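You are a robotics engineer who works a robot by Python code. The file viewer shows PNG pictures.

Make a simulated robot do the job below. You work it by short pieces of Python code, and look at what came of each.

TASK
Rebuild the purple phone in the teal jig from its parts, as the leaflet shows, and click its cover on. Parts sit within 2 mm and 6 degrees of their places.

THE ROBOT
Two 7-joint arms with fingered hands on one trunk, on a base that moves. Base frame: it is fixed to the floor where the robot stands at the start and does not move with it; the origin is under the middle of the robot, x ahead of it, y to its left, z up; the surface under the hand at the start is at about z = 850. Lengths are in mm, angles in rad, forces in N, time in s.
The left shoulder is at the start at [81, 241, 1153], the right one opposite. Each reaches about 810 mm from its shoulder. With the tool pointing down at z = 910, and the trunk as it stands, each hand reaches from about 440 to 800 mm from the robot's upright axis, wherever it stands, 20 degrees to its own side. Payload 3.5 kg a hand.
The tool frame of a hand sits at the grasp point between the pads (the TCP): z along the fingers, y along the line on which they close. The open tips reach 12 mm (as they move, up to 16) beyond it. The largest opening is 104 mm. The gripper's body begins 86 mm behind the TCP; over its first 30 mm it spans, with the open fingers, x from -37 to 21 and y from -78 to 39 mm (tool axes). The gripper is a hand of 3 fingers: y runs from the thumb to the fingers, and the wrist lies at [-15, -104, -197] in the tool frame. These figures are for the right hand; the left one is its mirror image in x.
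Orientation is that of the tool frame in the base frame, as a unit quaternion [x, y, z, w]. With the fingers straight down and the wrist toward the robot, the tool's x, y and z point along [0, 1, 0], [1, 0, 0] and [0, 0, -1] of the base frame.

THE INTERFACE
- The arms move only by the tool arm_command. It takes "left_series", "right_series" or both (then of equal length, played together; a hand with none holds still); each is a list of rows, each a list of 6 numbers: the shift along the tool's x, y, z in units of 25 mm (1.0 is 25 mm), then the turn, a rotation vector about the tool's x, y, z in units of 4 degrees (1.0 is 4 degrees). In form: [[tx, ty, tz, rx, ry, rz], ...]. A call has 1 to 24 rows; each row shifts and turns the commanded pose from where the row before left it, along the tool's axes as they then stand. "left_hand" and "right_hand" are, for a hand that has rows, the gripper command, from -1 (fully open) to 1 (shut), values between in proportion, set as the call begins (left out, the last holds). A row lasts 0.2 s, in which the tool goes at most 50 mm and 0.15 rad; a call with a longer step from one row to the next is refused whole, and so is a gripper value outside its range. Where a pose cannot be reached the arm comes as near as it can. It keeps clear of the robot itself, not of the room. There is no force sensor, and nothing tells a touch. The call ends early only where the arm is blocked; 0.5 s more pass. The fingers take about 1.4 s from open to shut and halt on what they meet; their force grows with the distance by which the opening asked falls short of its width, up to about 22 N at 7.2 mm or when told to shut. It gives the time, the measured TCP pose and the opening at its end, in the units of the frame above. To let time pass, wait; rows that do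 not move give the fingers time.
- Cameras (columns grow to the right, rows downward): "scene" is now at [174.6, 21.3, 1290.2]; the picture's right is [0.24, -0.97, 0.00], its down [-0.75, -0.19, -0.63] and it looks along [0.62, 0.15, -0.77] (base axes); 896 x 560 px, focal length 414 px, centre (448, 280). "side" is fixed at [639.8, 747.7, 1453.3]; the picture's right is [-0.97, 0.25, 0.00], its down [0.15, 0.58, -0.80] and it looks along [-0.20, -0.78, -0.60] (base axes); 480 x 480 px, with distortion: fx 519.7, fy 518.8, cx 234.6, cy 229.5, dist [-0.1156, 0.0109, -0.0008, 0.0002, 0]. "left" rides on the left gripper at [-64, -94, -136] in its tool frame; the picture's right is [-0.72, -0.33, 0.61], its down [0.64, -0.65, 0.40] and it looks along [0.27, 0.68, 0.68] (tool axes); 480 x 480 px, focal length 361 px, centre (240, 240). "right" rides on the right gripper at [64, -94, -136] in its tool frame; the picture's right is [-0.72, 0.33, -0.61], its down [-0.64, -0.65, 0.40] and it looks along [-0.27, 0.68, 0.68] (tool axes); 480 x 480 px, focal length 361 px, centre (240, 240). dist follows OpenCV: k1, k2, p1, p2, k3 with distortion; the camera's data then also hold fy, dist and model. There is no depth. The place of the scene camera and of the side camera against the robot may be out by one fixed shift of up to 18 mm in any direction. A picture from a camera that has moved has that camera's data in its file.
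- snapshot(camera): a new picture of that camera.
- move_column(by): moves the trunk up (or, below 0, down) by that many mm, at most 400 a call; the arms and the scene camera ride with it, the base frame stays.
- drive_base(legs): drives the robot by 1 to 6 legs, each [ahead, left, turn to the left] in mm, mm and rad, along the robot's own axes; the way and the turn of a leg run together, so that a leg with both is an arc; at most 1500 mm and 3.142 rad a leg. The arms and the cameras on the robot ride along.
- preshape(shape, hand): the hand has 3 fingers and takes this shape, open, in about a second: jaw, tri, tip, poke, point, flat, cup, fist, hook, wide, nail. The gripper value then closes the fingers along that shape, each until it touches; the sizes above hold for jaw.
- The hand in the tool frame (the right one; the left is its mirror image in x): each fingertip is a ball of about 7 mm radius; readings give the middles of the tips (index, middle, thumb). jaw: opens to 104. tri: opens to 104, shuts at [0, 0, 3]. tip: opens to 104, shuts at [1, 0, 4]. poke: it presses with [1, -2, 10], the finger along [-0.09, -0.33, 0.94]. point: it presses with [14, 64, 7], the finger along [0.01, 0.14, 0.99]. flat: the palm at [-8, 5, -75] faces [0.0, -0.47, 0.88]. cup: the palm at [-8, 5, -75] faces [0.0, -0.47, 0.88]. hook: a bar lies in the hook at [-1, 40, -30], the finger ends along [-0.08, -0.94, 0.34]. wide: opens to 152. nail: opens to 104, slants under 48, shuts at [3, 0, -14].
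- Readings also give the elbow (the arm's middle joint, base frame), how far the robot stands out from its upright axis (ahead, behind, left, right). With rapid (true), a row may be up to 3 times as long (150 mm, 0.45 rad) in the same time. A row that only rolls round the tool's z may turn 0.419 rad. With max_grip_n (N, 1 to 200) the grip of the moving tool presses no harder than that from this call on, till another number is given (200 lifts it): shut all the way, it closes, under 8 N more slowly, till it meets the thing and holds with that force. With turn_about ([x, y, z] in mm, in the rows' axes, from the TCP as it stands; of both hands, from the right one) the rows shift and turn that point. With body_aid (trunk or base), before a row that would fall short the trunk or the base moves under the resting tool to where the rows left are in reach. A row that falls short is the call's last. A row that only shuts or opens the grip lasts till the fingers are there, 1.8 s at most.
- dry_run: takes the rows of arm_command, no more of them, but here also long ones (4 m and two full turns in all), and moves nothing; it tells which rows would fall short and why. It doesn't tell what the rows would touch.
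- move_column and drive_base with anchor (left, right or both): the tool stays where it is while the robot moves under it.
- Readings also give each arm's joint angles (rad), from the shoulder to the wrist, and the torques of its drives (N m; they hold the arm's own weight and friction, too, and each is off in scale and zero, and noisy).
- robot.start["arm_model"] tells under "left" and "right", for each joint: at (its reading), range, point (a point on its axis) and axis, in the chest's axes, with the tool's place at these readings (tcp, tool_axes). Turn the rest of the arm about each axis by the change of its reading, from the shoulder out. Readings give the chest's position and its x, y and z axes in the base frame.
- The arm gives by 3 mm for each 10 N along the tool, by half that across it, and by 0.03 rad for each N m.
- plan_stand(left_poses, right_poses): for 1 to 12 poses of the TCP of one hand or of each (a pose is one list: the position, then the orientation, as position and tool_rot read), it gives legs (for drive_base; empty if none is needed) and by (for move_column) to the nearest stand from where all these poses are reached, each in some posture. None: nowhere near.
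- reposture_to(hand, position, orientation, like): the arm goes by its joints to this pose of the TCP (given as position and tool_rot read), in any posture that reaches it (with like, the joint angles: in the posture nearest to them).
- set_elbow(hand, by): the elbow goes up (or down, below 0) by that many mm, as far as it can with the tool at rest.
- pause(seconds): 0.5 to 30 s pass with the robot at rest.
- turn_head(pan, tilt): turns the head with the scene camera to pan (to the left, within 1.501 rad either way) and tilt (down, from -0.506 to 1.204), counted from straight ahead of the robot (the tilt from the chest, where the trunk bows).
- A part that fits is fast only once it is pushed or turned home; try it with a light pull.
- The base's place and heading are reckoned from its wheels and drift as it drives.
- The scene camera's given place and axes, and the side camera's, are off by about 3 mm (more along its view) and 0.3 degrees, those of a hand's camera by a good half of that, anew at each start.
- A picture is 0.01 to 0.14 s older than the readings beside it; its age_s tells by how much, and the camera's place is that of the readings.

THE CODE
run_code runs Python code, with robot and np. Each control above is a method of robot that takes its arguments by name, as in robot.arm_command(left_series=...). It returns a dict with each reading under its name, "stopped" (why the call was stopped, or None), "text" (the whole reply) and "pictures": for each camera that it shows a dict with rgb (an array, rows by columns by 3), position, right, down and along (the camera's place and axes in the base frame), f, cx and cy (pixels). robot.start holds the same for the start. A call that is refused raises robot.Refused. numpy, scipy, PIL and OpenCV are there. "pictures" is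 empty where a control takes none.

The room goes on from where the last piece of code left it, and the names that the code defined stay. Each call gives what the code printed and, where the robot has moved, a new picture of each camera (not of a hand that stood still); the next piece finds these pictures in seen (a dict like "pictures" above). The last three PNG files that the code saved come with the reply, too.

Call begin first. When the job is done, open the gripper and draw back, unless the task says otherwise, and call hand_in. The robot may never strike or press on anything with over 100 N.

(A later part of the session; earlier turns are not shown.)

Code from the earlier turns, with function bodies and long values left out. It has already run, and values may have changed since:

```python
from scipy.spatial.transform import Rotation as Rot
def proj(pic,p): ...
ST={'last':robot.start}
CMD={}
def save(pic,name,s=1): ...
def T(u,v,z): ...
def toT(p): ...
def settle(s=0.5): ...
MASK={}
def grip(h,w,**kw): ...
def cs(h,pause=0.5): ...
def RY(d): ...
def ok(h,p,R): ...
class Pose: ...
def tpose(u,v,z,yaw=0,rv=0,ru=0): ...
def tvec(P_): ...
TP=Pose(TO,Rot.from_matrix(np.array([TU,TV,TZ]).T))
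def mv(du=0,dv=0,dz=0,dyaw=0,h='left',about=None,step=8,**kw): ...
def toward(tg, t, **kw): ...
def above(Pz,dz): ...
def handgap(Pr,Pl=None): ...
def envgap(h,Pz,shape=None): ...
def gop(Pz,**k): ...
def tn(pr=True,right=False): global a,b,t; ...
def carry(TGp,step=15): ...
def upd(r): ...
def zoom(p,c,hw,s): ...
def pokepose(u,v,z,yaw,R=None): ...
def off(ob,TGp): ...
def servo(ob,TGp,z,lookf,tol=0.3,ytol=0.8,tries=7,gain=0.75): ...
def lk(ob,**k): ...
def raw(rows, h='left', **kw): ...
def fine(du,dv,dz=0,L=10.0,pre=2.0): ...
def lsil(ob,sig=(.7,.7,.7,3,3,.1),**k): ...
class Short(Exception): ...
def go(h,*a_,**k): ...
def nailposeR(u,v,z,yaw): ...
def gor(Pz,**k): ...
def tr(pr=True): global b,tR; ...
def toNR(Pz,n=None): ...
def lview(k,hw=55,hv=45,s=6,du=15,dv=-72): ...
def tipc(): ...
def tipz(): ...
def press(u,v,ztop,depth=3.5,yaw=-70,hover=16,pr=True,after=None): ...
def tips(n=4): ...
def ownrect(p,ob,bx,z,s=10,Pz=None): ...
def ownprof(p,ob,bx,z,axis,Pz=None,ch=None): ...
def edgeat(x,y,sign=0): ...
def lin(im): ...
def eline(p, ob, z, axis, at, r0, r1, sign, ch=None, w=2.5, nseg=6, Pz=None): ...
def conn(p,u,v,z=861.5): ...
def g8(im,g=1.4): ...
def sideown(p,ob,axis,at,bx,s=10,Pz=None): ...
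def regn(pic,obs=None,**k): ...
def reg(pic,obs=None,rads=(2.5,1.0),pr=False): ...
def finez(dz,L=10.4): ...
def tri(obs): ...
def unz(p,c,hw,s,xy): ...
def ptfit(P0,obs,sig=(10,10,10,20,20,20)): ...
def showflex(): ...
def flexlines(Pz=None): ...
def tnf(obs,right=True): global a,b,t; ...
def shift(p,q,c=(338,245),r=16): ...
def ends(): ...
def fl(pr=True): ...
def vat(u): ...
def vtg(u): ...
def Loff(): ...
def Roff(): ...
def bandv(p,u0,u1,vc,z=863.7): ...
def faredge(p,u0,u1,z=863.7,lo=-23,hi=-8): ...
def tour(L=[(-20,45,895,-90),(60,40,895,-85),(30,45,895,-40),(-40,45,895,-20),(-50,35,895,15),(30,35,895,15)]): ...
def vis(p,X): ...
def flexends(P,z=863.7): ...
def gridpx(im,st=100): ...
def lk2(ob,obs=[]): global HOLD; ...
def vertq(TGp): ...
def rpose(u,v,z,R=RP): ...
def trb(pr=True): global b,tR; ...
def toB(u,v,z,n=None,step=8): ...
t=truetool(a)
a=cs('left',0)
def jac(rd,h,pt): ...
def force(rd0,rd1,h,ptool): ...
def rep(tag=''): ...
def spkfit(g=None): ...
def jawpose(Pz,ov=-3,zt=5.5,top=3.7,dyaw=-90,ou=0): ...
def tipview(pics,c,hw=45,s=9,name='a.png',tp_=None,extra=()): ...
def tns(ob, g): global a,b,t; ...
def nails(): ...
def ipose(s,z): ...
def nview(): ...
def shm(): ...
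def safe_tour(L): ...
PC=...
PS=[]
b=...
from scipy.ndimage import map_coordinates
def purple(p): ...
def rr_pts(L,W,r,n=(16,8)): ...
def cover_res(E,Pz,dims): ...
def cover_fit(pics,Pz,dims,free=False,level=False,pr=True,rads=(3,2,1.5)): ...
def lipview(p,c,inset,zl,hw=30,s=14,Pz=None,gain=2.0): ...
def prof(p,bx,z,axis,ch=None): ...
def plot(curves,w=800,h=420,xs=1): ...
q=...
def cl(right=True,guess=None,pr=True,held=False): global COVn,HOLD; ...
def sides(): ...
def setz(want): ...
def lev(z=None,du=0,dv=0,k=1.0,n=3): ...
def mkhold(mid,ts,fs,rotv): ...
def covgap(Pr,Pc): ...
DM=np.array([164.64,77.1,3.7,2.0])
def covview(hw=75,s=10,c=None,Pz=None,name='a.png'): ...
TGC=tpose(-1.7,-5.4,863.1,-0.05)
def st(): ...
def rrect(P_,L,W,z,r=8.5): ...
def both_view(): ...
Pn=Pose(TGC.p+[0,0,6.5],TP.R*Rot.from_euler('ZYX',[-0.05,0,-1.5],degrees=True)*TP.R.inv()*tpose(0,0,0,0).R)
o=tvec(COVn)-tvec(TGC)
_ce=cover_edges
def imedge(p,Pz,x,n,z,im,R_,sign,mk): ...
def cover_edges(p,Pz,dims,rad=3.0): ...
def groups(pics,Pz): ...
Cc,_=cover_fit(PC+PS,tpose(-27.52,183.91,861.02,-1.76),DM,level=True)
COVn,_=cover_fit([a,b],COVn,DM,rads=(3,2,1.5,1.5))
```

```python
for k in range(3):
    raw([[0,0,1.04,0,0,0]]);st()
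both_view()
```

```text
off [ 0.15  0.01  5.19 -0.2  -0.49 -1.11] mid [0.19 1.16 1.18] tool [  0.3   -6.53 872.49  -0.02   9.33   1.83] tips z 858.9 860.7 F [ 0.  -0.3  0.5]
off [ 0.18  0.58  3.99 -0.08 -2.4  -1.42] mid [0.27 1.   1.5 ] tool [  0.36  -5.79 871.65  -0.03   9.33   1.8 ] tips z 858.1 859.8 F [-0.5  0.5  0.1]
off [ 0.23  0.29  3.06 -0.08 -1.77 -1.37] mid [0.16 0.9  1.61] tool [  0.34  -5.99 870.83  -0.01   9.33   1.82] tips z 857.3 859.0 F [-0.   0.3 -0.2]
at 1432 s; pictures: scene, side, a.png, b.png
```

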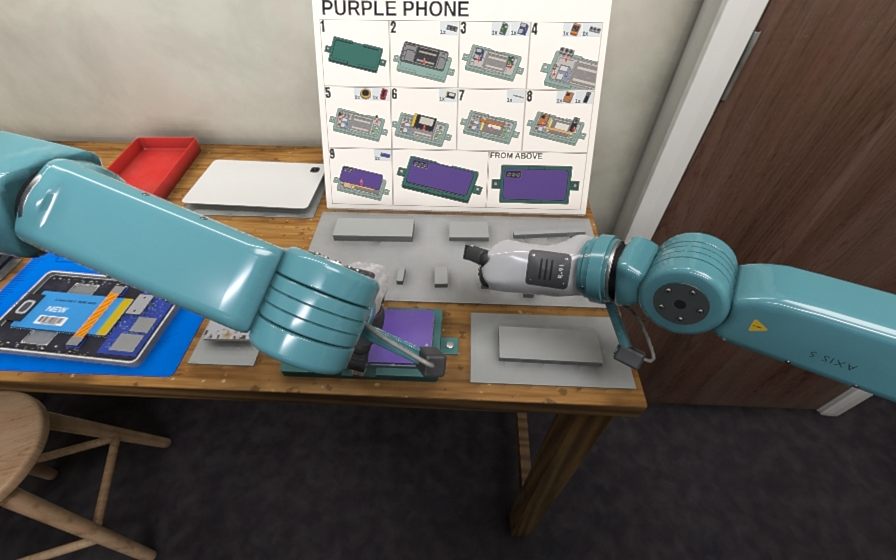

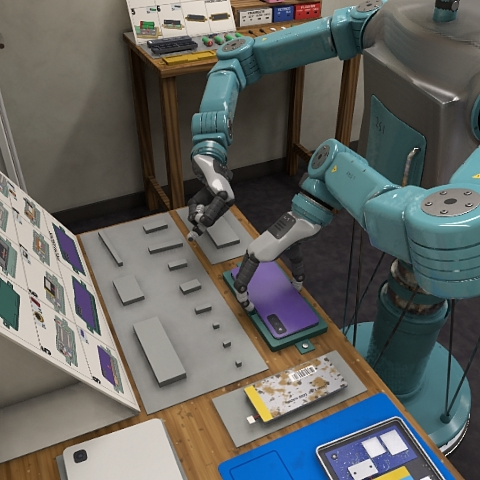

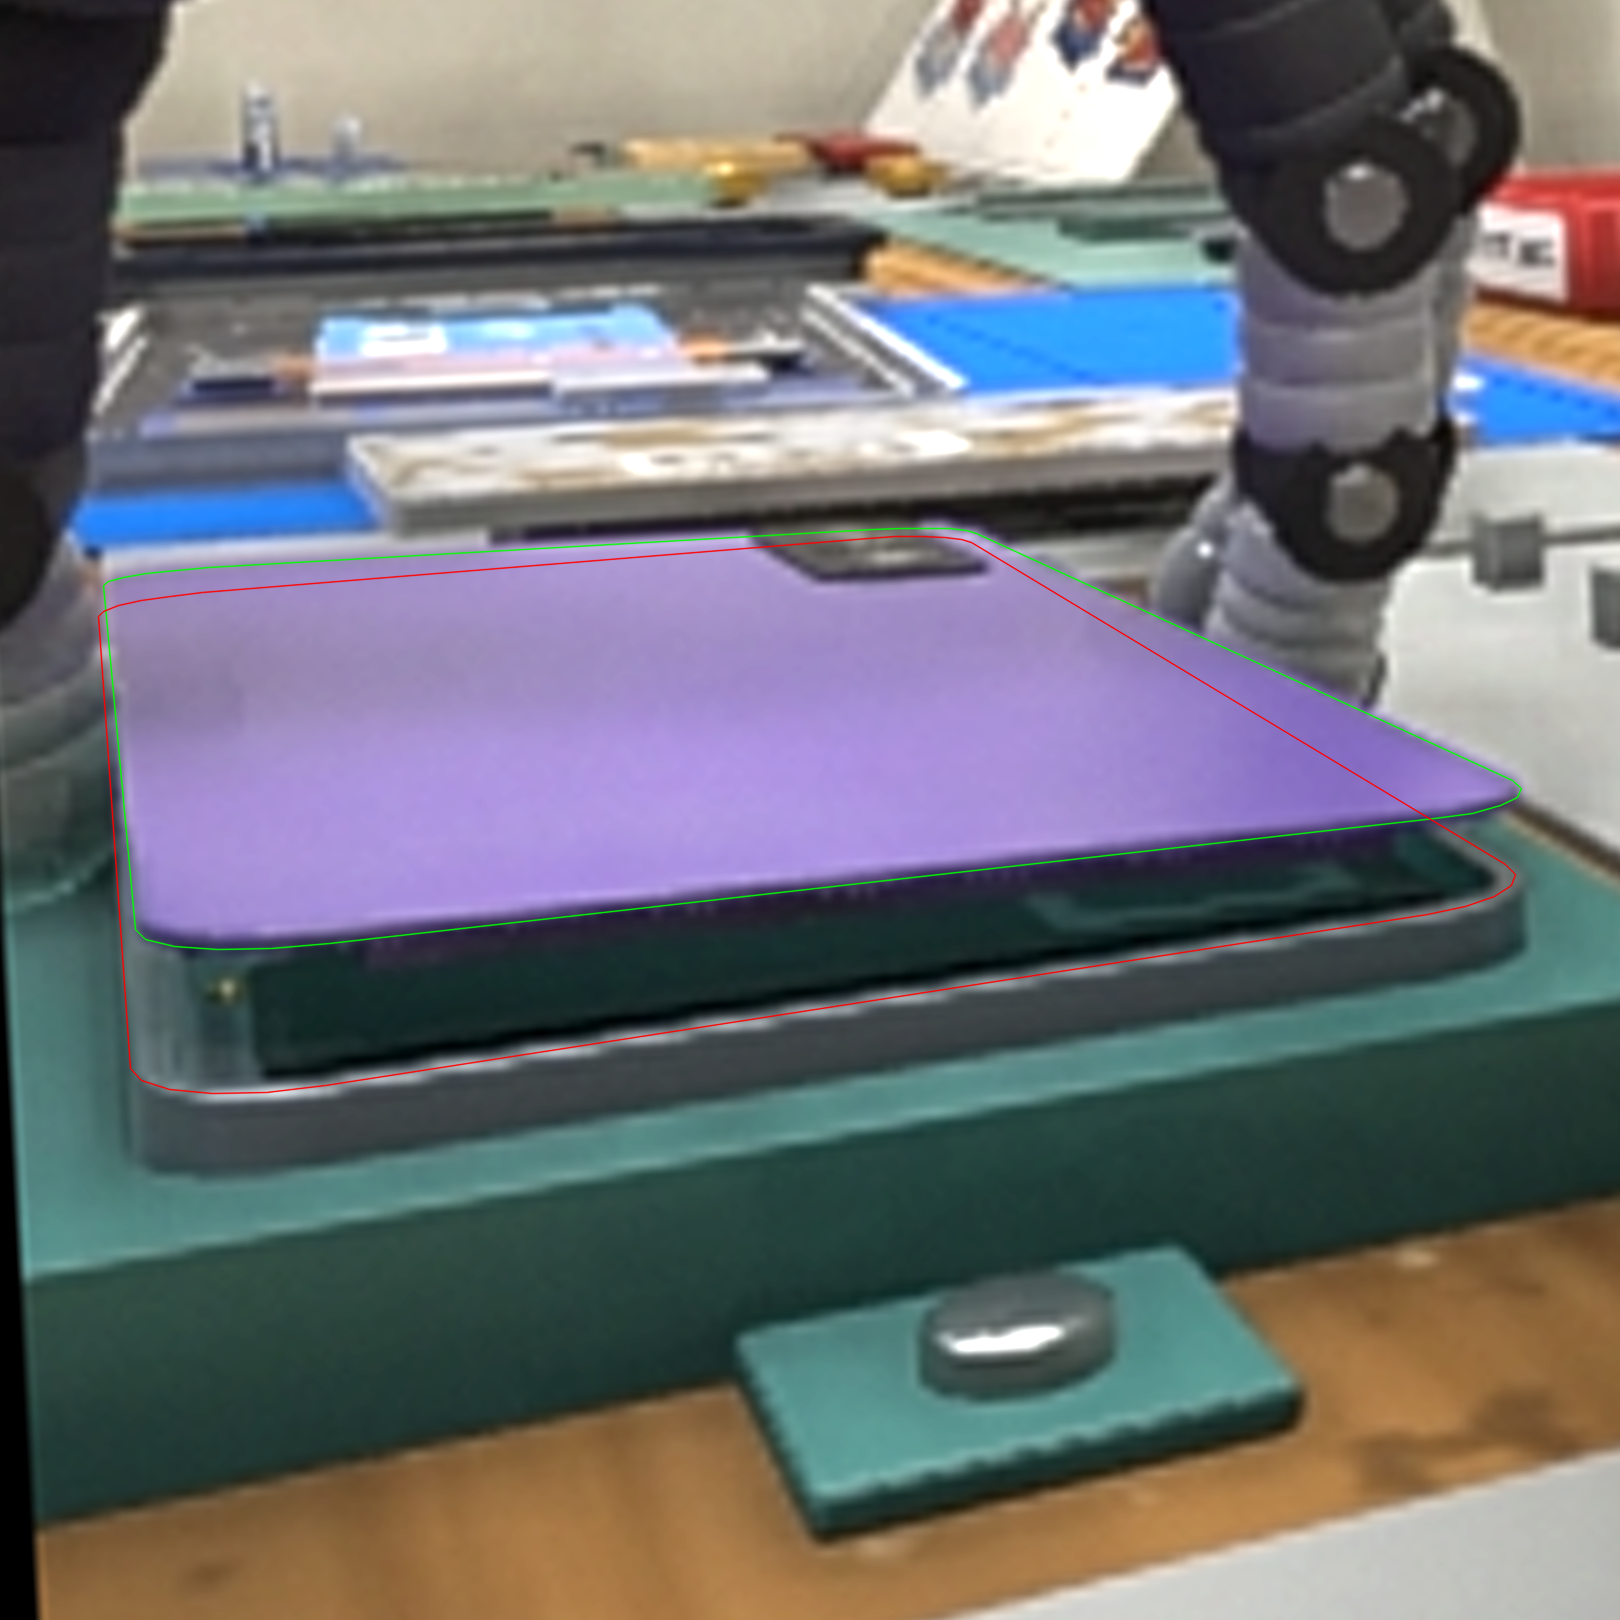

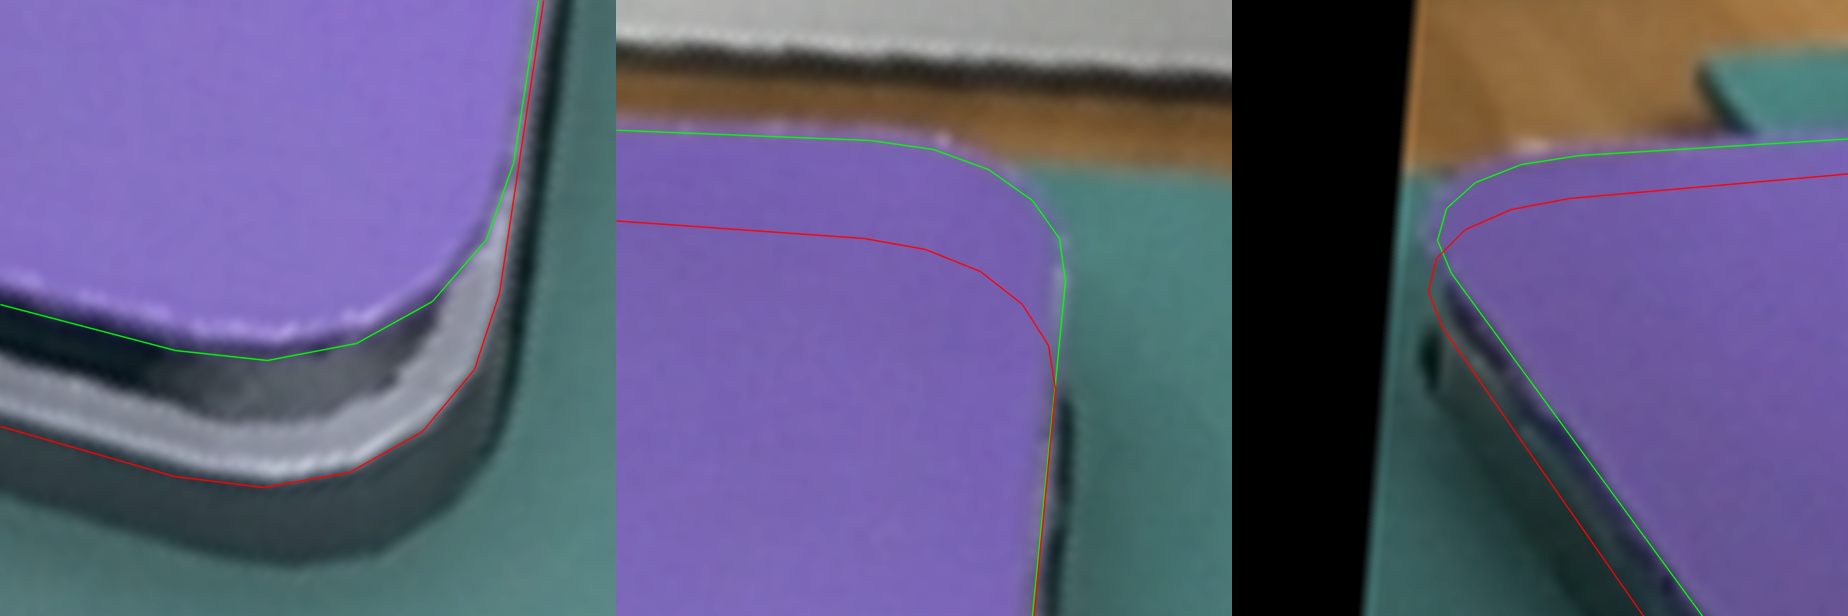

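```python
grip('left',77);settle(0.7);print(ST['last']['left_grip_width'])
grip('left',83);settle(0.7);print(ST['last']['left_grip_width'])
tn(False,True)
COVn,_=cover_fit([a,b],above(TGC,0.5),DM,rads=(3,2,1.5,1.5));groups([a,b],COVn);print(np.round(tvec(COVn)-tvec(TGC),2))
both_view()
```

```text
75.5
81.5
cover [ -1.37  -4.51 862.61  -0.02   0.06  -0.34] dims [164.64  77.1    3.7    2.  ] n [29, 46] med 0.08 sd [0.04 0.04 0.05 0.07 0.04 0.04]
left {'L': (4, -0.09, 0.02), 'R': (8, -0.01, 0.05), 'near': (12, -0.07, 0.07), 'far': (5, -0.01, 0.02)}
right {'L': (6, 0.05, 0.41), 'R': (8, 0.06, 0.42), 'near': (16, 0.14, 0.1), 'far': (16, -0.02, 0.18)}
[ 0.33  0.89 -0.49  0.03  0.06 -0.34]
at 1436 s; pictures: scene, left, side, a.png, b.png
```

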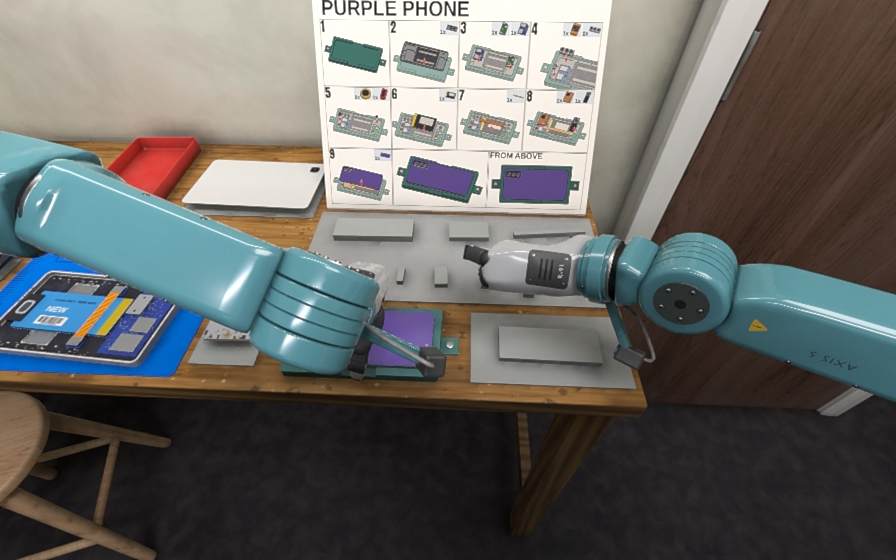

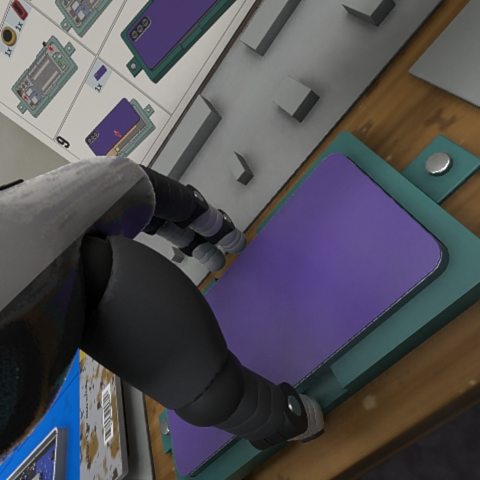

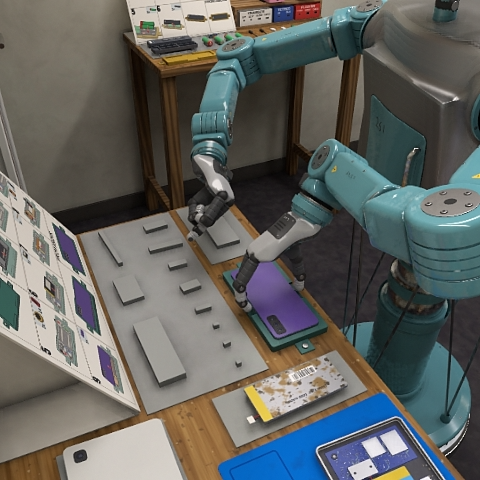

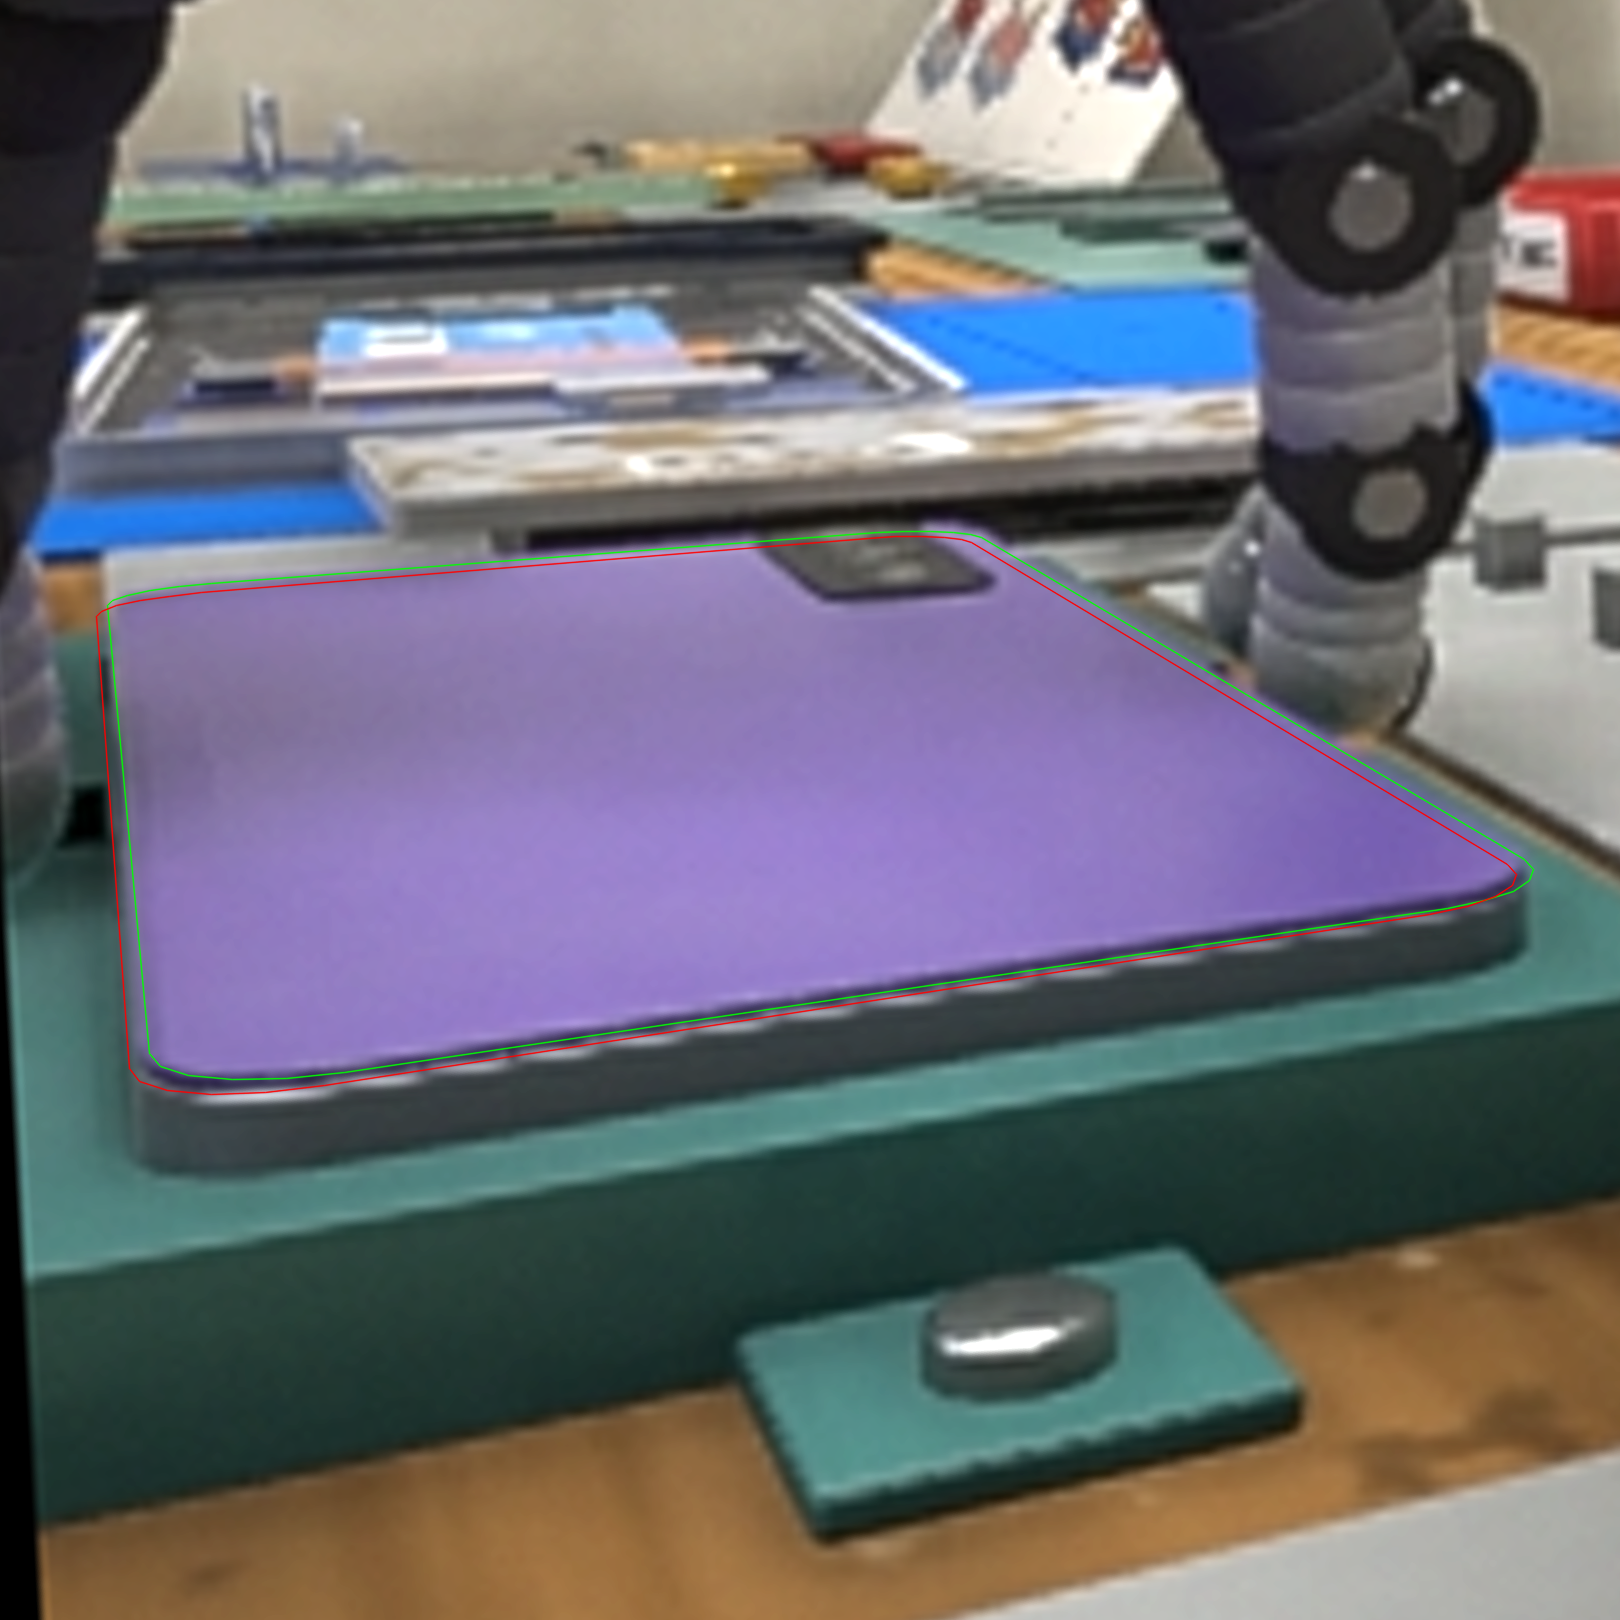

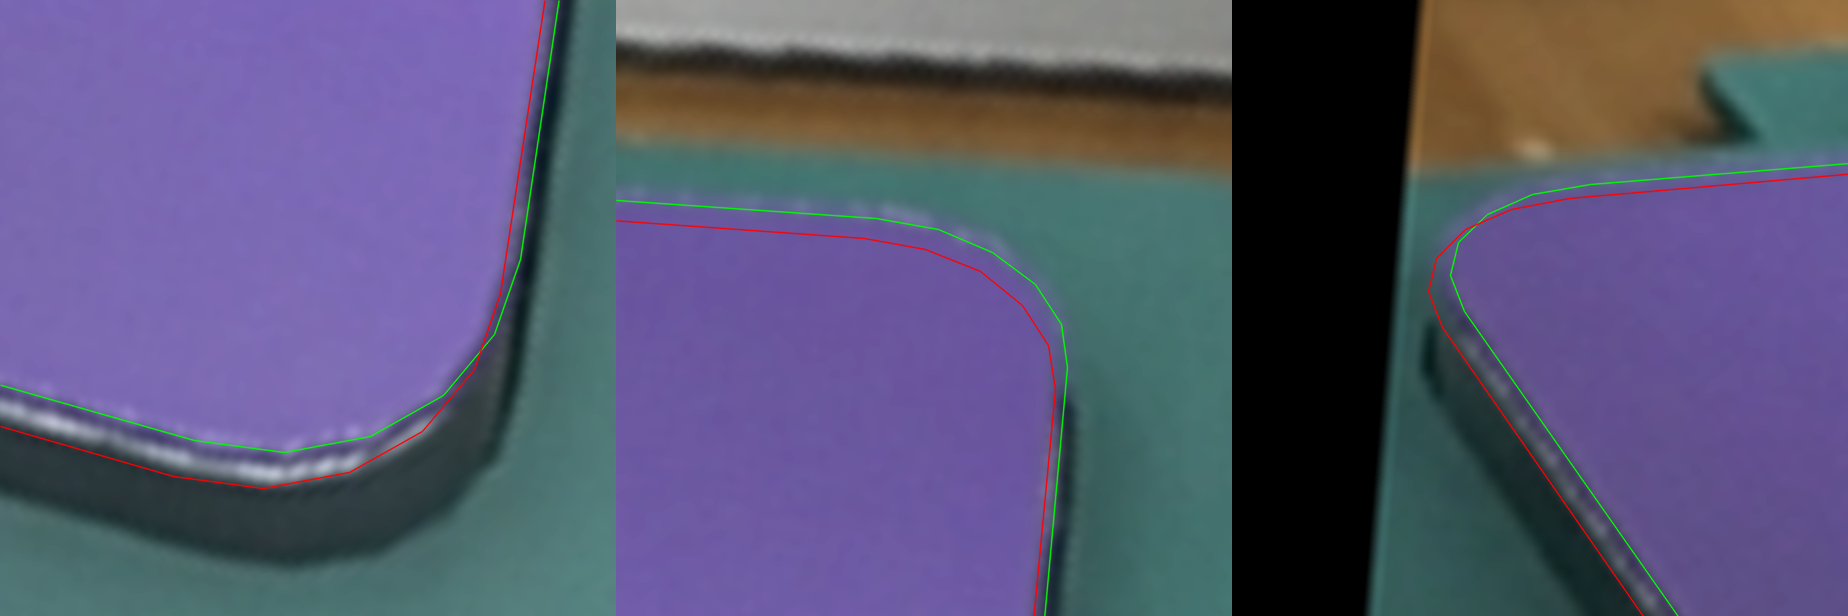

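```python
grip('left',90,max_grip_n=20);settle(0.4)
mv(dz=6,n=2);mv(dz=35,step=12)
q=pokepose(-5,30,905,-40);print(ok('left',q.p,q.R),handgap(Pose(*CMD['right']),q));gop(q)
r=upd(robot.preshape(shape='poke',hand='left'));settle(0.5);print(ST['last']['left_fingertips'])
VW=[(-20,40,895,-90),(-10,35,895,-50),(-40,25,895,-20),(-85,25,895,15),(10,25,895,5)]
for v_ in VW:
    q=pokepose(*v_);print(v_,round(handgap(Pose(*CMD['right']),q)),end='; ')
```

```text
Traceback (most recent call last):
  File "code278", line 1, in <module>
    grip('left',90,max_grip_n=20);settle(0.4)
                                  ~~~~~~^^^^^
  File "code12", line 9, in settle
    def settle(s=0.5): return upd(robot.pause(seconds=s))
                                  ~~~~~~~~~~~^^^^^^^^^^^
Refused: 0.4 is not a number from 0.5 to 30
at 1436 s; pictures: scene, left, side
```

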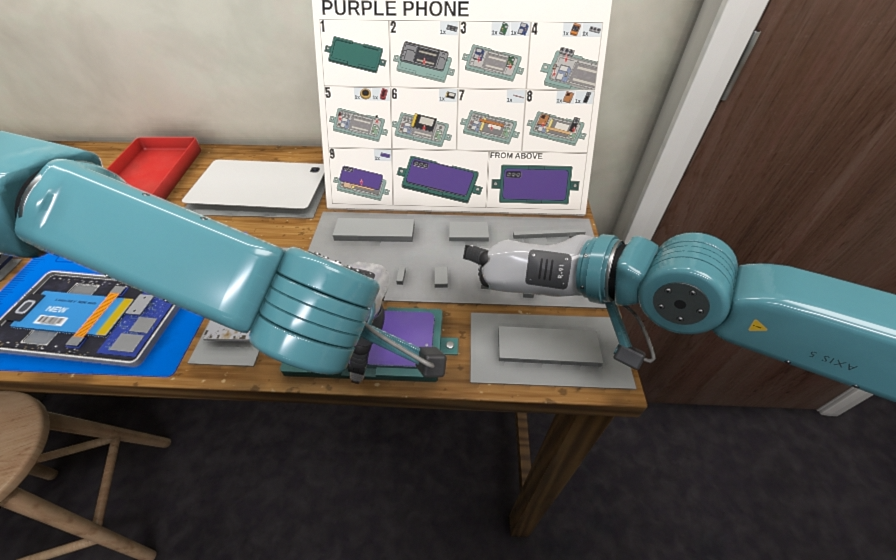

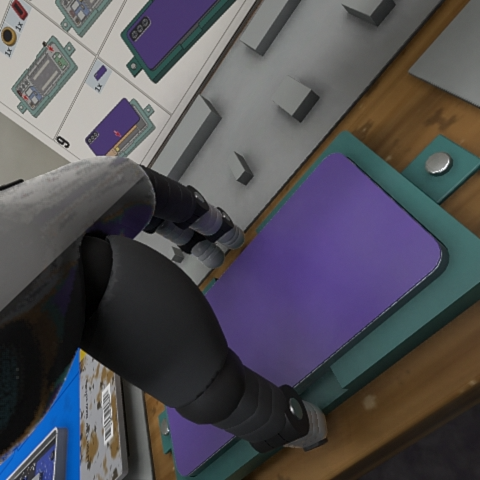

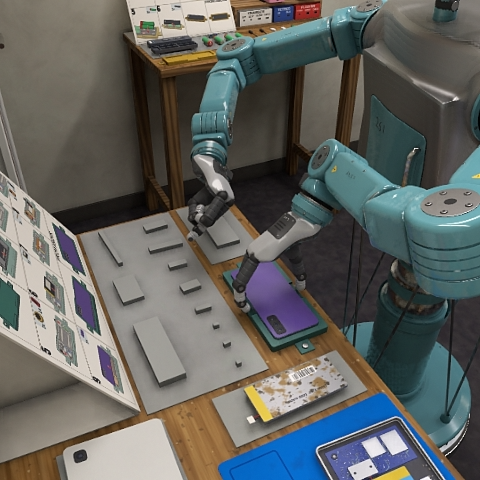

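```python
settle(0.5)
mv(dz=6,n=2);mv(dz=38,step=12)
q=pokepose(-5,30,905,-40);print(ok('left',q.p,q.R),handgap(Pose(*CMD['right']),q));gop(q)
r=upd(robot.preshape(shape='poke',hand='left'));settle(0.5);print(ST['last']['left_fingertips'])
VW=[(-20,40,895,-90),(-10,35,895,-50),(-40,25,895,-20),(-85,25,895,15),(0,25,895,5)]
print([round(handgap(Pose(*CMD['right']),pokepose(*v_))) for v_ in VW])
assert min(handgap(Pose(*CMD['right']),pokepose(*v_)) for v_ in VW)>15
PB=tour(VW);b=reg(cs('right'));bB=b
CB,_=cover_fit(PB+[b],COVn,DM,rads=(2,1.5,1.5));groups(PB+[b],CB)
```

```text
ok 71.25415055428095
[[-2.0, 1.8, 2.7], [8.7, -4.0, -47.3], [-5.6, -3.6, -41.6]]
[85, 83, 123, 128, 79]
cover [ -1.68  -4.81 862.66  -0.06   0.15   0.11] dims [164.64  77.1    3.7    2.  ] n [34, 38, 34, 24, 25, 45] med 0.07 sd [0.03 0.02 0.04 0.06 0.03 0.02]
left {'L': (5, 0.17, 0.03), 'R': (8, -0.07, 0.05), 'near': (13, 0.23, 0.15), 'far': (8, 0.12, 0.02)}
left {'R': (8, -0.03, 0.01), 'near': (14, -0.02, 0.04), 'far': (16, -0.01, 0.04)}
left {'L': (7, -0.04, 0.01), 'R': (5, -0.05, 0.01), 'near': (10, -0.24, 0.06), 'far': (12, 0.05, 0.05)}
left {'L': (8, -0.01, 0.03), 'near': (6, 0.15, 0.04), 'far': (10, 0.05, 0.03)}
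left {'L': (3, -0.12, 0.03), 'R': (5, 0.38, 0.04), 'near': (9, 0.01, 0.05), 'far': (8, 0.13, 0.03)}
right {'L': (6, -0.02, 0.37), 'R': (7, -0.0, 0.02), 'near': (16, 0.07, 0.06), 'far': (16, -0.12, 0.16)}
at 1453 s; pictures: scene, left, side
```

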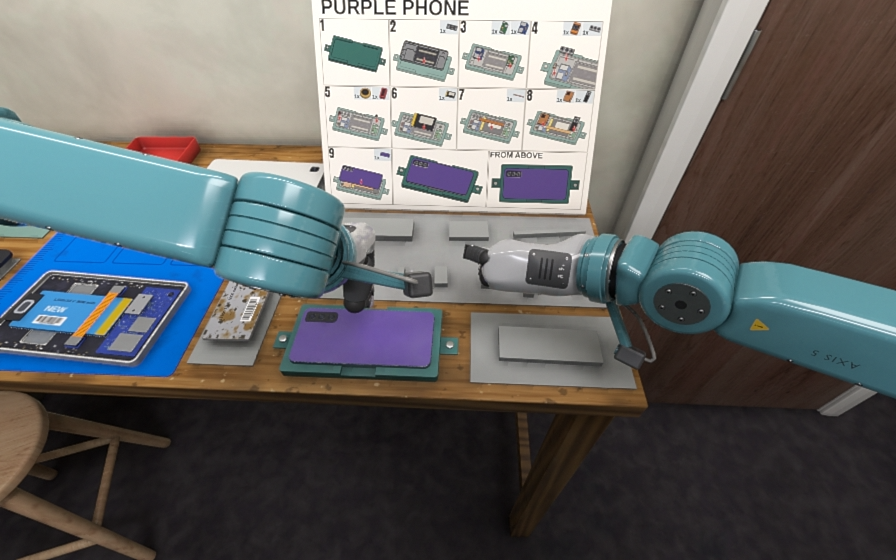

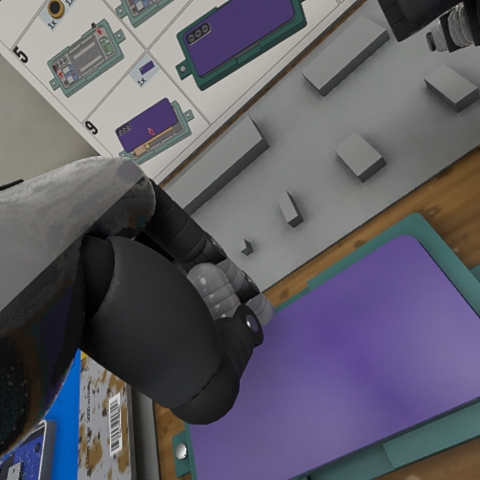

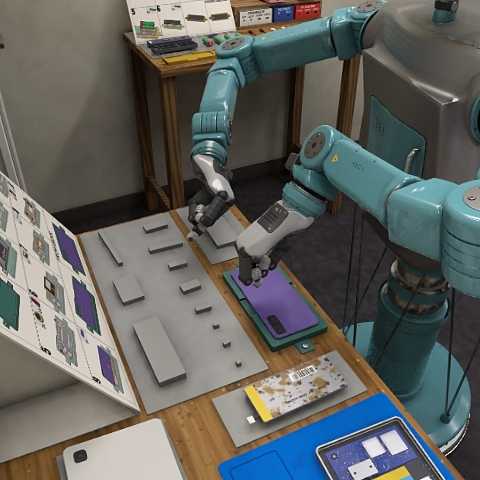

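```python
TCL=np.array([-2.0,1.0,3.2])
def cpose(u,v,zb,yaw=-40,tilt=-16):
    R=RY(yaw)*Rot.from_rotvec([np.radians(tilt),0,0])
    return Pose(T(u,v,zb+8.0)-R.apply(TCL),R)
def cpress(u,v,Fmax=22,ztop=866.4,yaw=-40,pr=True,hold=0.8,after=None):
    q=cpose(u,v,ztop+12,yaw)
    assert ok('left',q.p,q.R)=='ok' and handgap(Pose(*CMD['right']),q)>12
    if toT(Pose(*CMD['left'])(TCL))[2]<ztop+15: mv(dz=8)
    gop(q,step=25);tn(False)
    toward(cpose(u,v,ztop+3,yaw),t);tn(False)
    r0={k:v_ for k,v_ in ST['last'].items() if k!='pictures'};f0=np.array(r0['left_fingertips'][0]);zc=toT(t(TCL))[2]-8
    mv(dz=-(zc-ztop)-2,n=2);log=[]
    for k in range(9):
        F=force(r0,ST['last'],'left',TCL)[0];d=np.array(ST['last']['left_fingertips'][0])-f0;log.append(-F[2])
        if -F[2]>Fmax or np.linalg.norm(d)>7: break
        mv(dz=-(2.08 if -F[2]<Fmax-7 else 1.04),n=1)
    settle(hold);F=force(r0,ST['last'],'left',TCL)[0];d=np.array(ST['last']['left_fingertips'][0])-f0
    if pr:print((u,v),'forces',log,'end',F,'finger gave',np.round(d,1))
    if after:after()
    dz=ztop+14-(toT(Pose(*CMD['left'])(TCL))[2]-8)
    mv(dz=dz,step=6)
q=cpose(-1.7,-5,866.4);print(envgap('left',q),toT(q([-64,-94,-136.])))
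cpress(-1.7,-5)
b=reg(cs('right'));tn(False)
Cx,_=cover_fit([a,b],CB,DM,rads=(2,1.5,1.5))
def endcmp(pics,name='a.png'):
    ims=[]
    for p in pics:
        im,M=zoom(p,T(80,-5,864),85,10);ims.append(im[620:1120])
    save(np.vstack(ims),name)
endcmp([bB,b])
```

```text
(np.float64(224.87654704030473), np.float64(864.7653402717367)) [ -37.57 -144.2   982.02]
(-1.7, -5) forces [np.float64(3.9), np.float64(10.1), np.float64(12.0), np.float64(16.8), np.float64(18.6), np.float64(20.0), np.float64(21.1), np.float64(21.7), np.float64(27.0)] end [ -3.1  -4.3 -26.3] finger gave [-1.3 -5.  -1.9]
cover [ -1.67  -5.33 862.98   0.01   0.22  -0.67] dims [164.64  77.1    3.7    2.  ] n [24, 45] med 0.13 sd [0.09 0.06 0.06 0.07 0.05 0.06]
at 1465 s; pictures: scene, left, side, a.png
```

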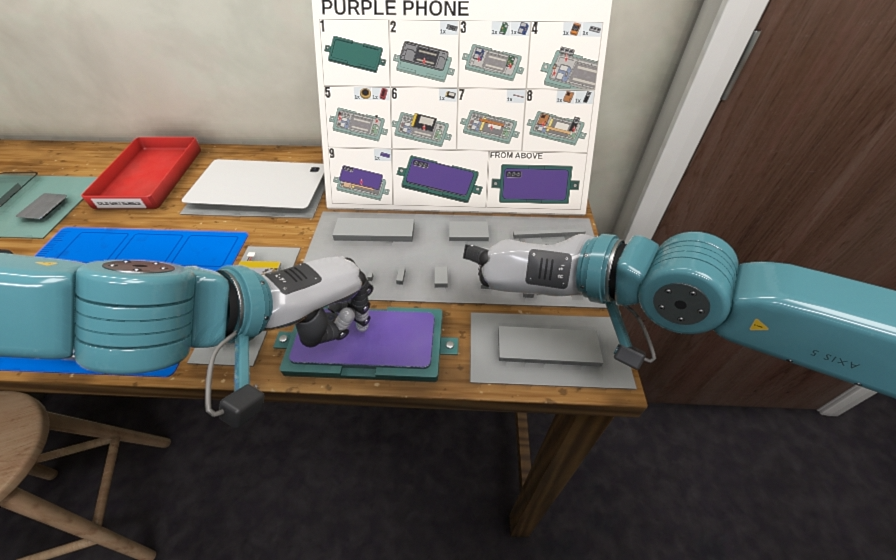

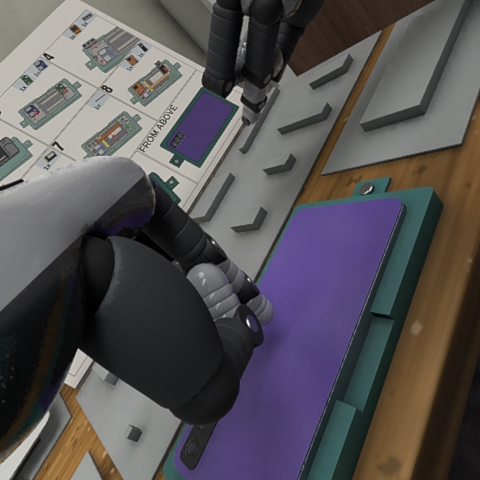

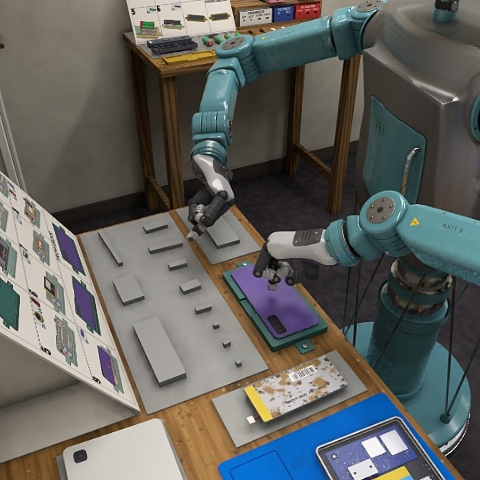

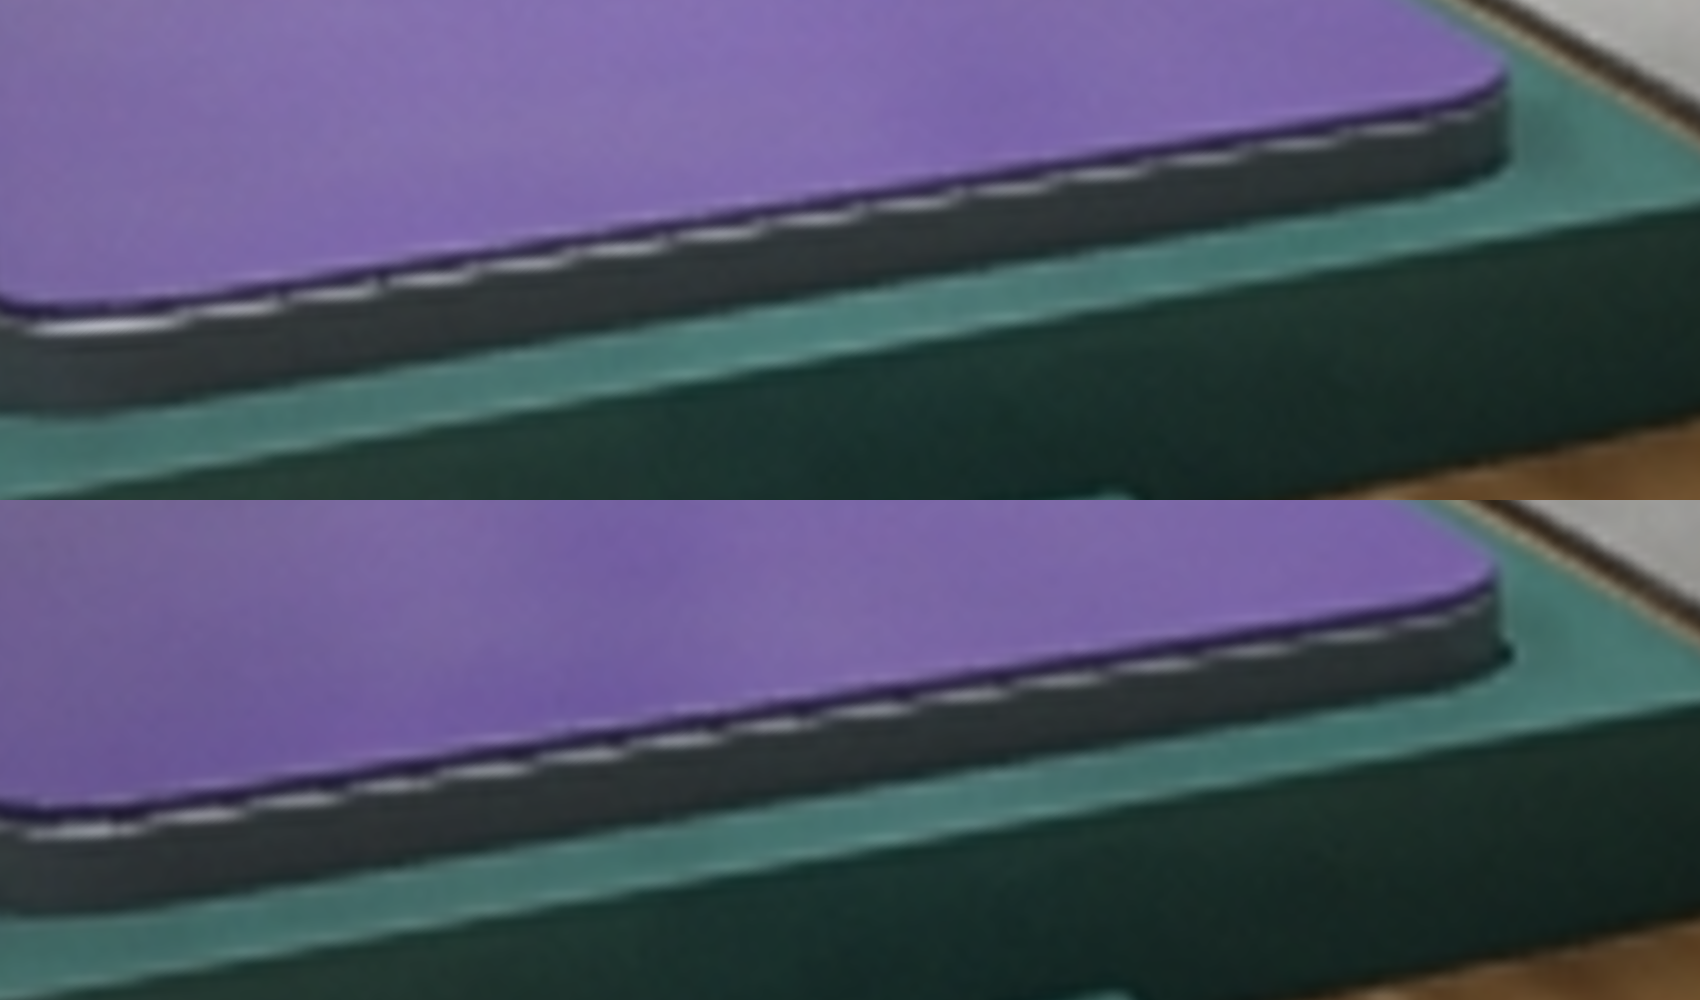

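```python
PTS=[(-68,-3),(-66,-30),(-2,-32),(62,-30),(62,19),(10,21),(-30,21)]
for (u,v) in PTS:
    q=cpose(u,v,866.4);print((u,v),round(handgap(Pose(*CMD['right']),q)),ok('left',q.p,q.R)[:30],np.round(envgap('left',q)))
for (u,v) in PTS[:4]:
    cpress(u,v,Fmax=19,hold=0.5)
b=reg(cs('right'));b2=b
endcmp([bB,b])
```

```text
(-68, -3) 158 ok [223. 865.]
(-66, -30) 160 row 6: joint 4 at its end (1 i [247. 865.]
(-2, -32) 100 row 4: joint 4 at its end (1 i [248. 865.]
(62, -30) 43 ok [247. 865.]
(62, 19) 27 ok [204. 865.]
(10, 21) 78 ok [202. 865.]
(-30, 21) 118 ok [202. 865.]
(-68, -3) forces [np.float64(4.6), np.float64(8.0), np.float64(13.2), np.float64(15.9), np.float64(16.1), np.float64(20.1)] end [  2.9  -1.  -18.1] finger gave [-0.2 -1.1 -0.1]
Traceback (most recent call last):
  File "code281", line 5, in <module>
    cpress(u,v,Fmax=19,hold=0.5)
    ~~~~~~^^^^^^^^^^^^^^^^^^^^^^
  File "code280", line 7, in cpress
    assert ok('left',q.p,q.R)=='ok' and handgap(Pose(*CMD['right']),q)>12
           ^^^^^^^^^^^^^^^^^^^^^^^^^^^^^^^^^^^^^^^^^^^^^^^^^^^^^^^^^^^^^^
AssertionError
at 1472 s; pictures: scene, left, side
```

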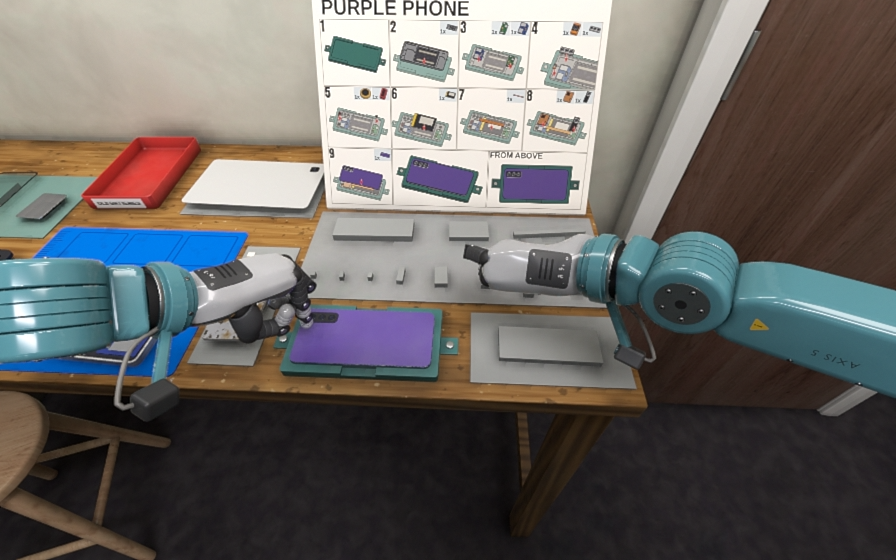

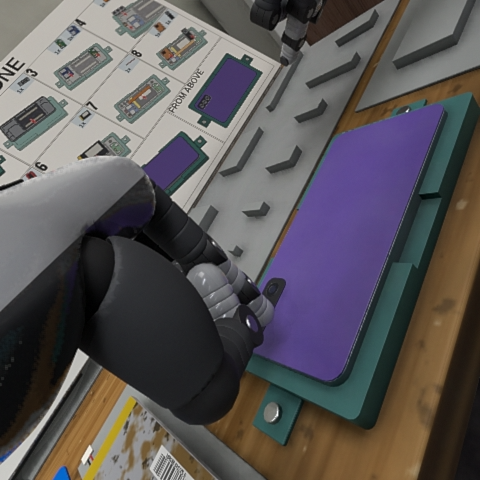

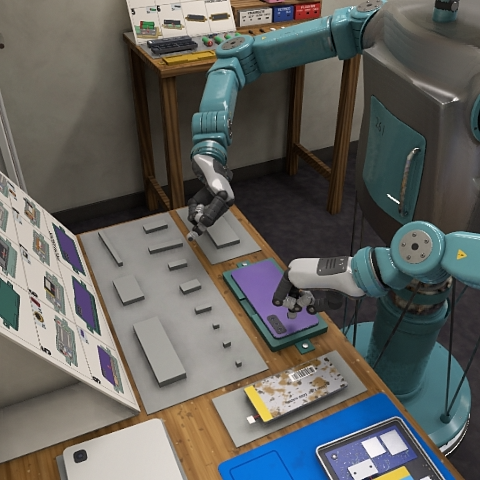

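```python
def pickyaw(u,v):
    for yaw in (-40,-60,-75,-90):
        qs=[cpose(u,v,866.4+d,yaw) for d in (12,-8)]
        if all(ok('left',q.p,q.R)=='ok' for q in qs) and min(handgap(Pose(*CMD['right']),q) for q in qs)>18 and envgap('left',qs[0])[1]>870: return yaw
for (u,v) in PTS[1:]:
    yaw=pickyaw(u,v);print('yaw',yaw,end=' ')
    if yaw is None: continue
    cpress(u,v,Fmax=19,hold=0.5,yaw=yaw)
b=reg(cs('right'));b2=b
endcmp([bB,b])
```

```text
yaw -60 (-66, -30) forces [np.float64(2.7), np.float64(9.9), np.float64(12.6), np.float64(13.8), np.float64(21.0)] end [  5.4   0.2 -18. ] finger gave [ 0.6  0.4 -0.7]
yaw -60 (-2, -32) forces [np.float64(4.3), np.float64(10.4), np.float64(14.7), np.float64(13.0), np.float64(17.5), np.float64(19.1)] end [  4.    1.7 -18.3] finger gave [ 0.4  1.1 -0.3]
yaw -60 (62, -30) forces [np.float64(3.7), np.float64(6.1), np.float64(12.3), np.float64(14.3), np.float64(17.7), np.float64(18.4), np.float64(20.4)] end [  2.6   0.5 -19. ] finger gave [ 0.4  0.3 -1. ]
yaw -40 (62, 19) forces [np.float64(1.5), np.float64(5.6), np.float64(10.0), np.float64(15.3), np.float64(15.4), np.float64(19.0), np.float64(19.9)] end [  4.4   2.6 -21.2] finger gave [0. 0. 0.]
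yaw -40 (10, 21) forces [np.float64(2.2), np.float64(7.3), np.float64(11.8), np.float64(13.4), np.float64(16.3), np.float64(15.3), np.float64(18.9), np.float64(21.7)] end [  3.4   1.  -21.4] finger gave [-0.1 -1.3  0.9]
yaw -40 (-30, 21) forces [np.float64(2.4), np.float64(7.3), np.float64(11.6), np.float64(14.9), np.float64(16.7), np.float64(20.5)] end [  2.4   1.9 -18.6] finger gave [-0.1 -0.5  0.5]
at 1522 s; pictures: scene, left, side, a.png
```

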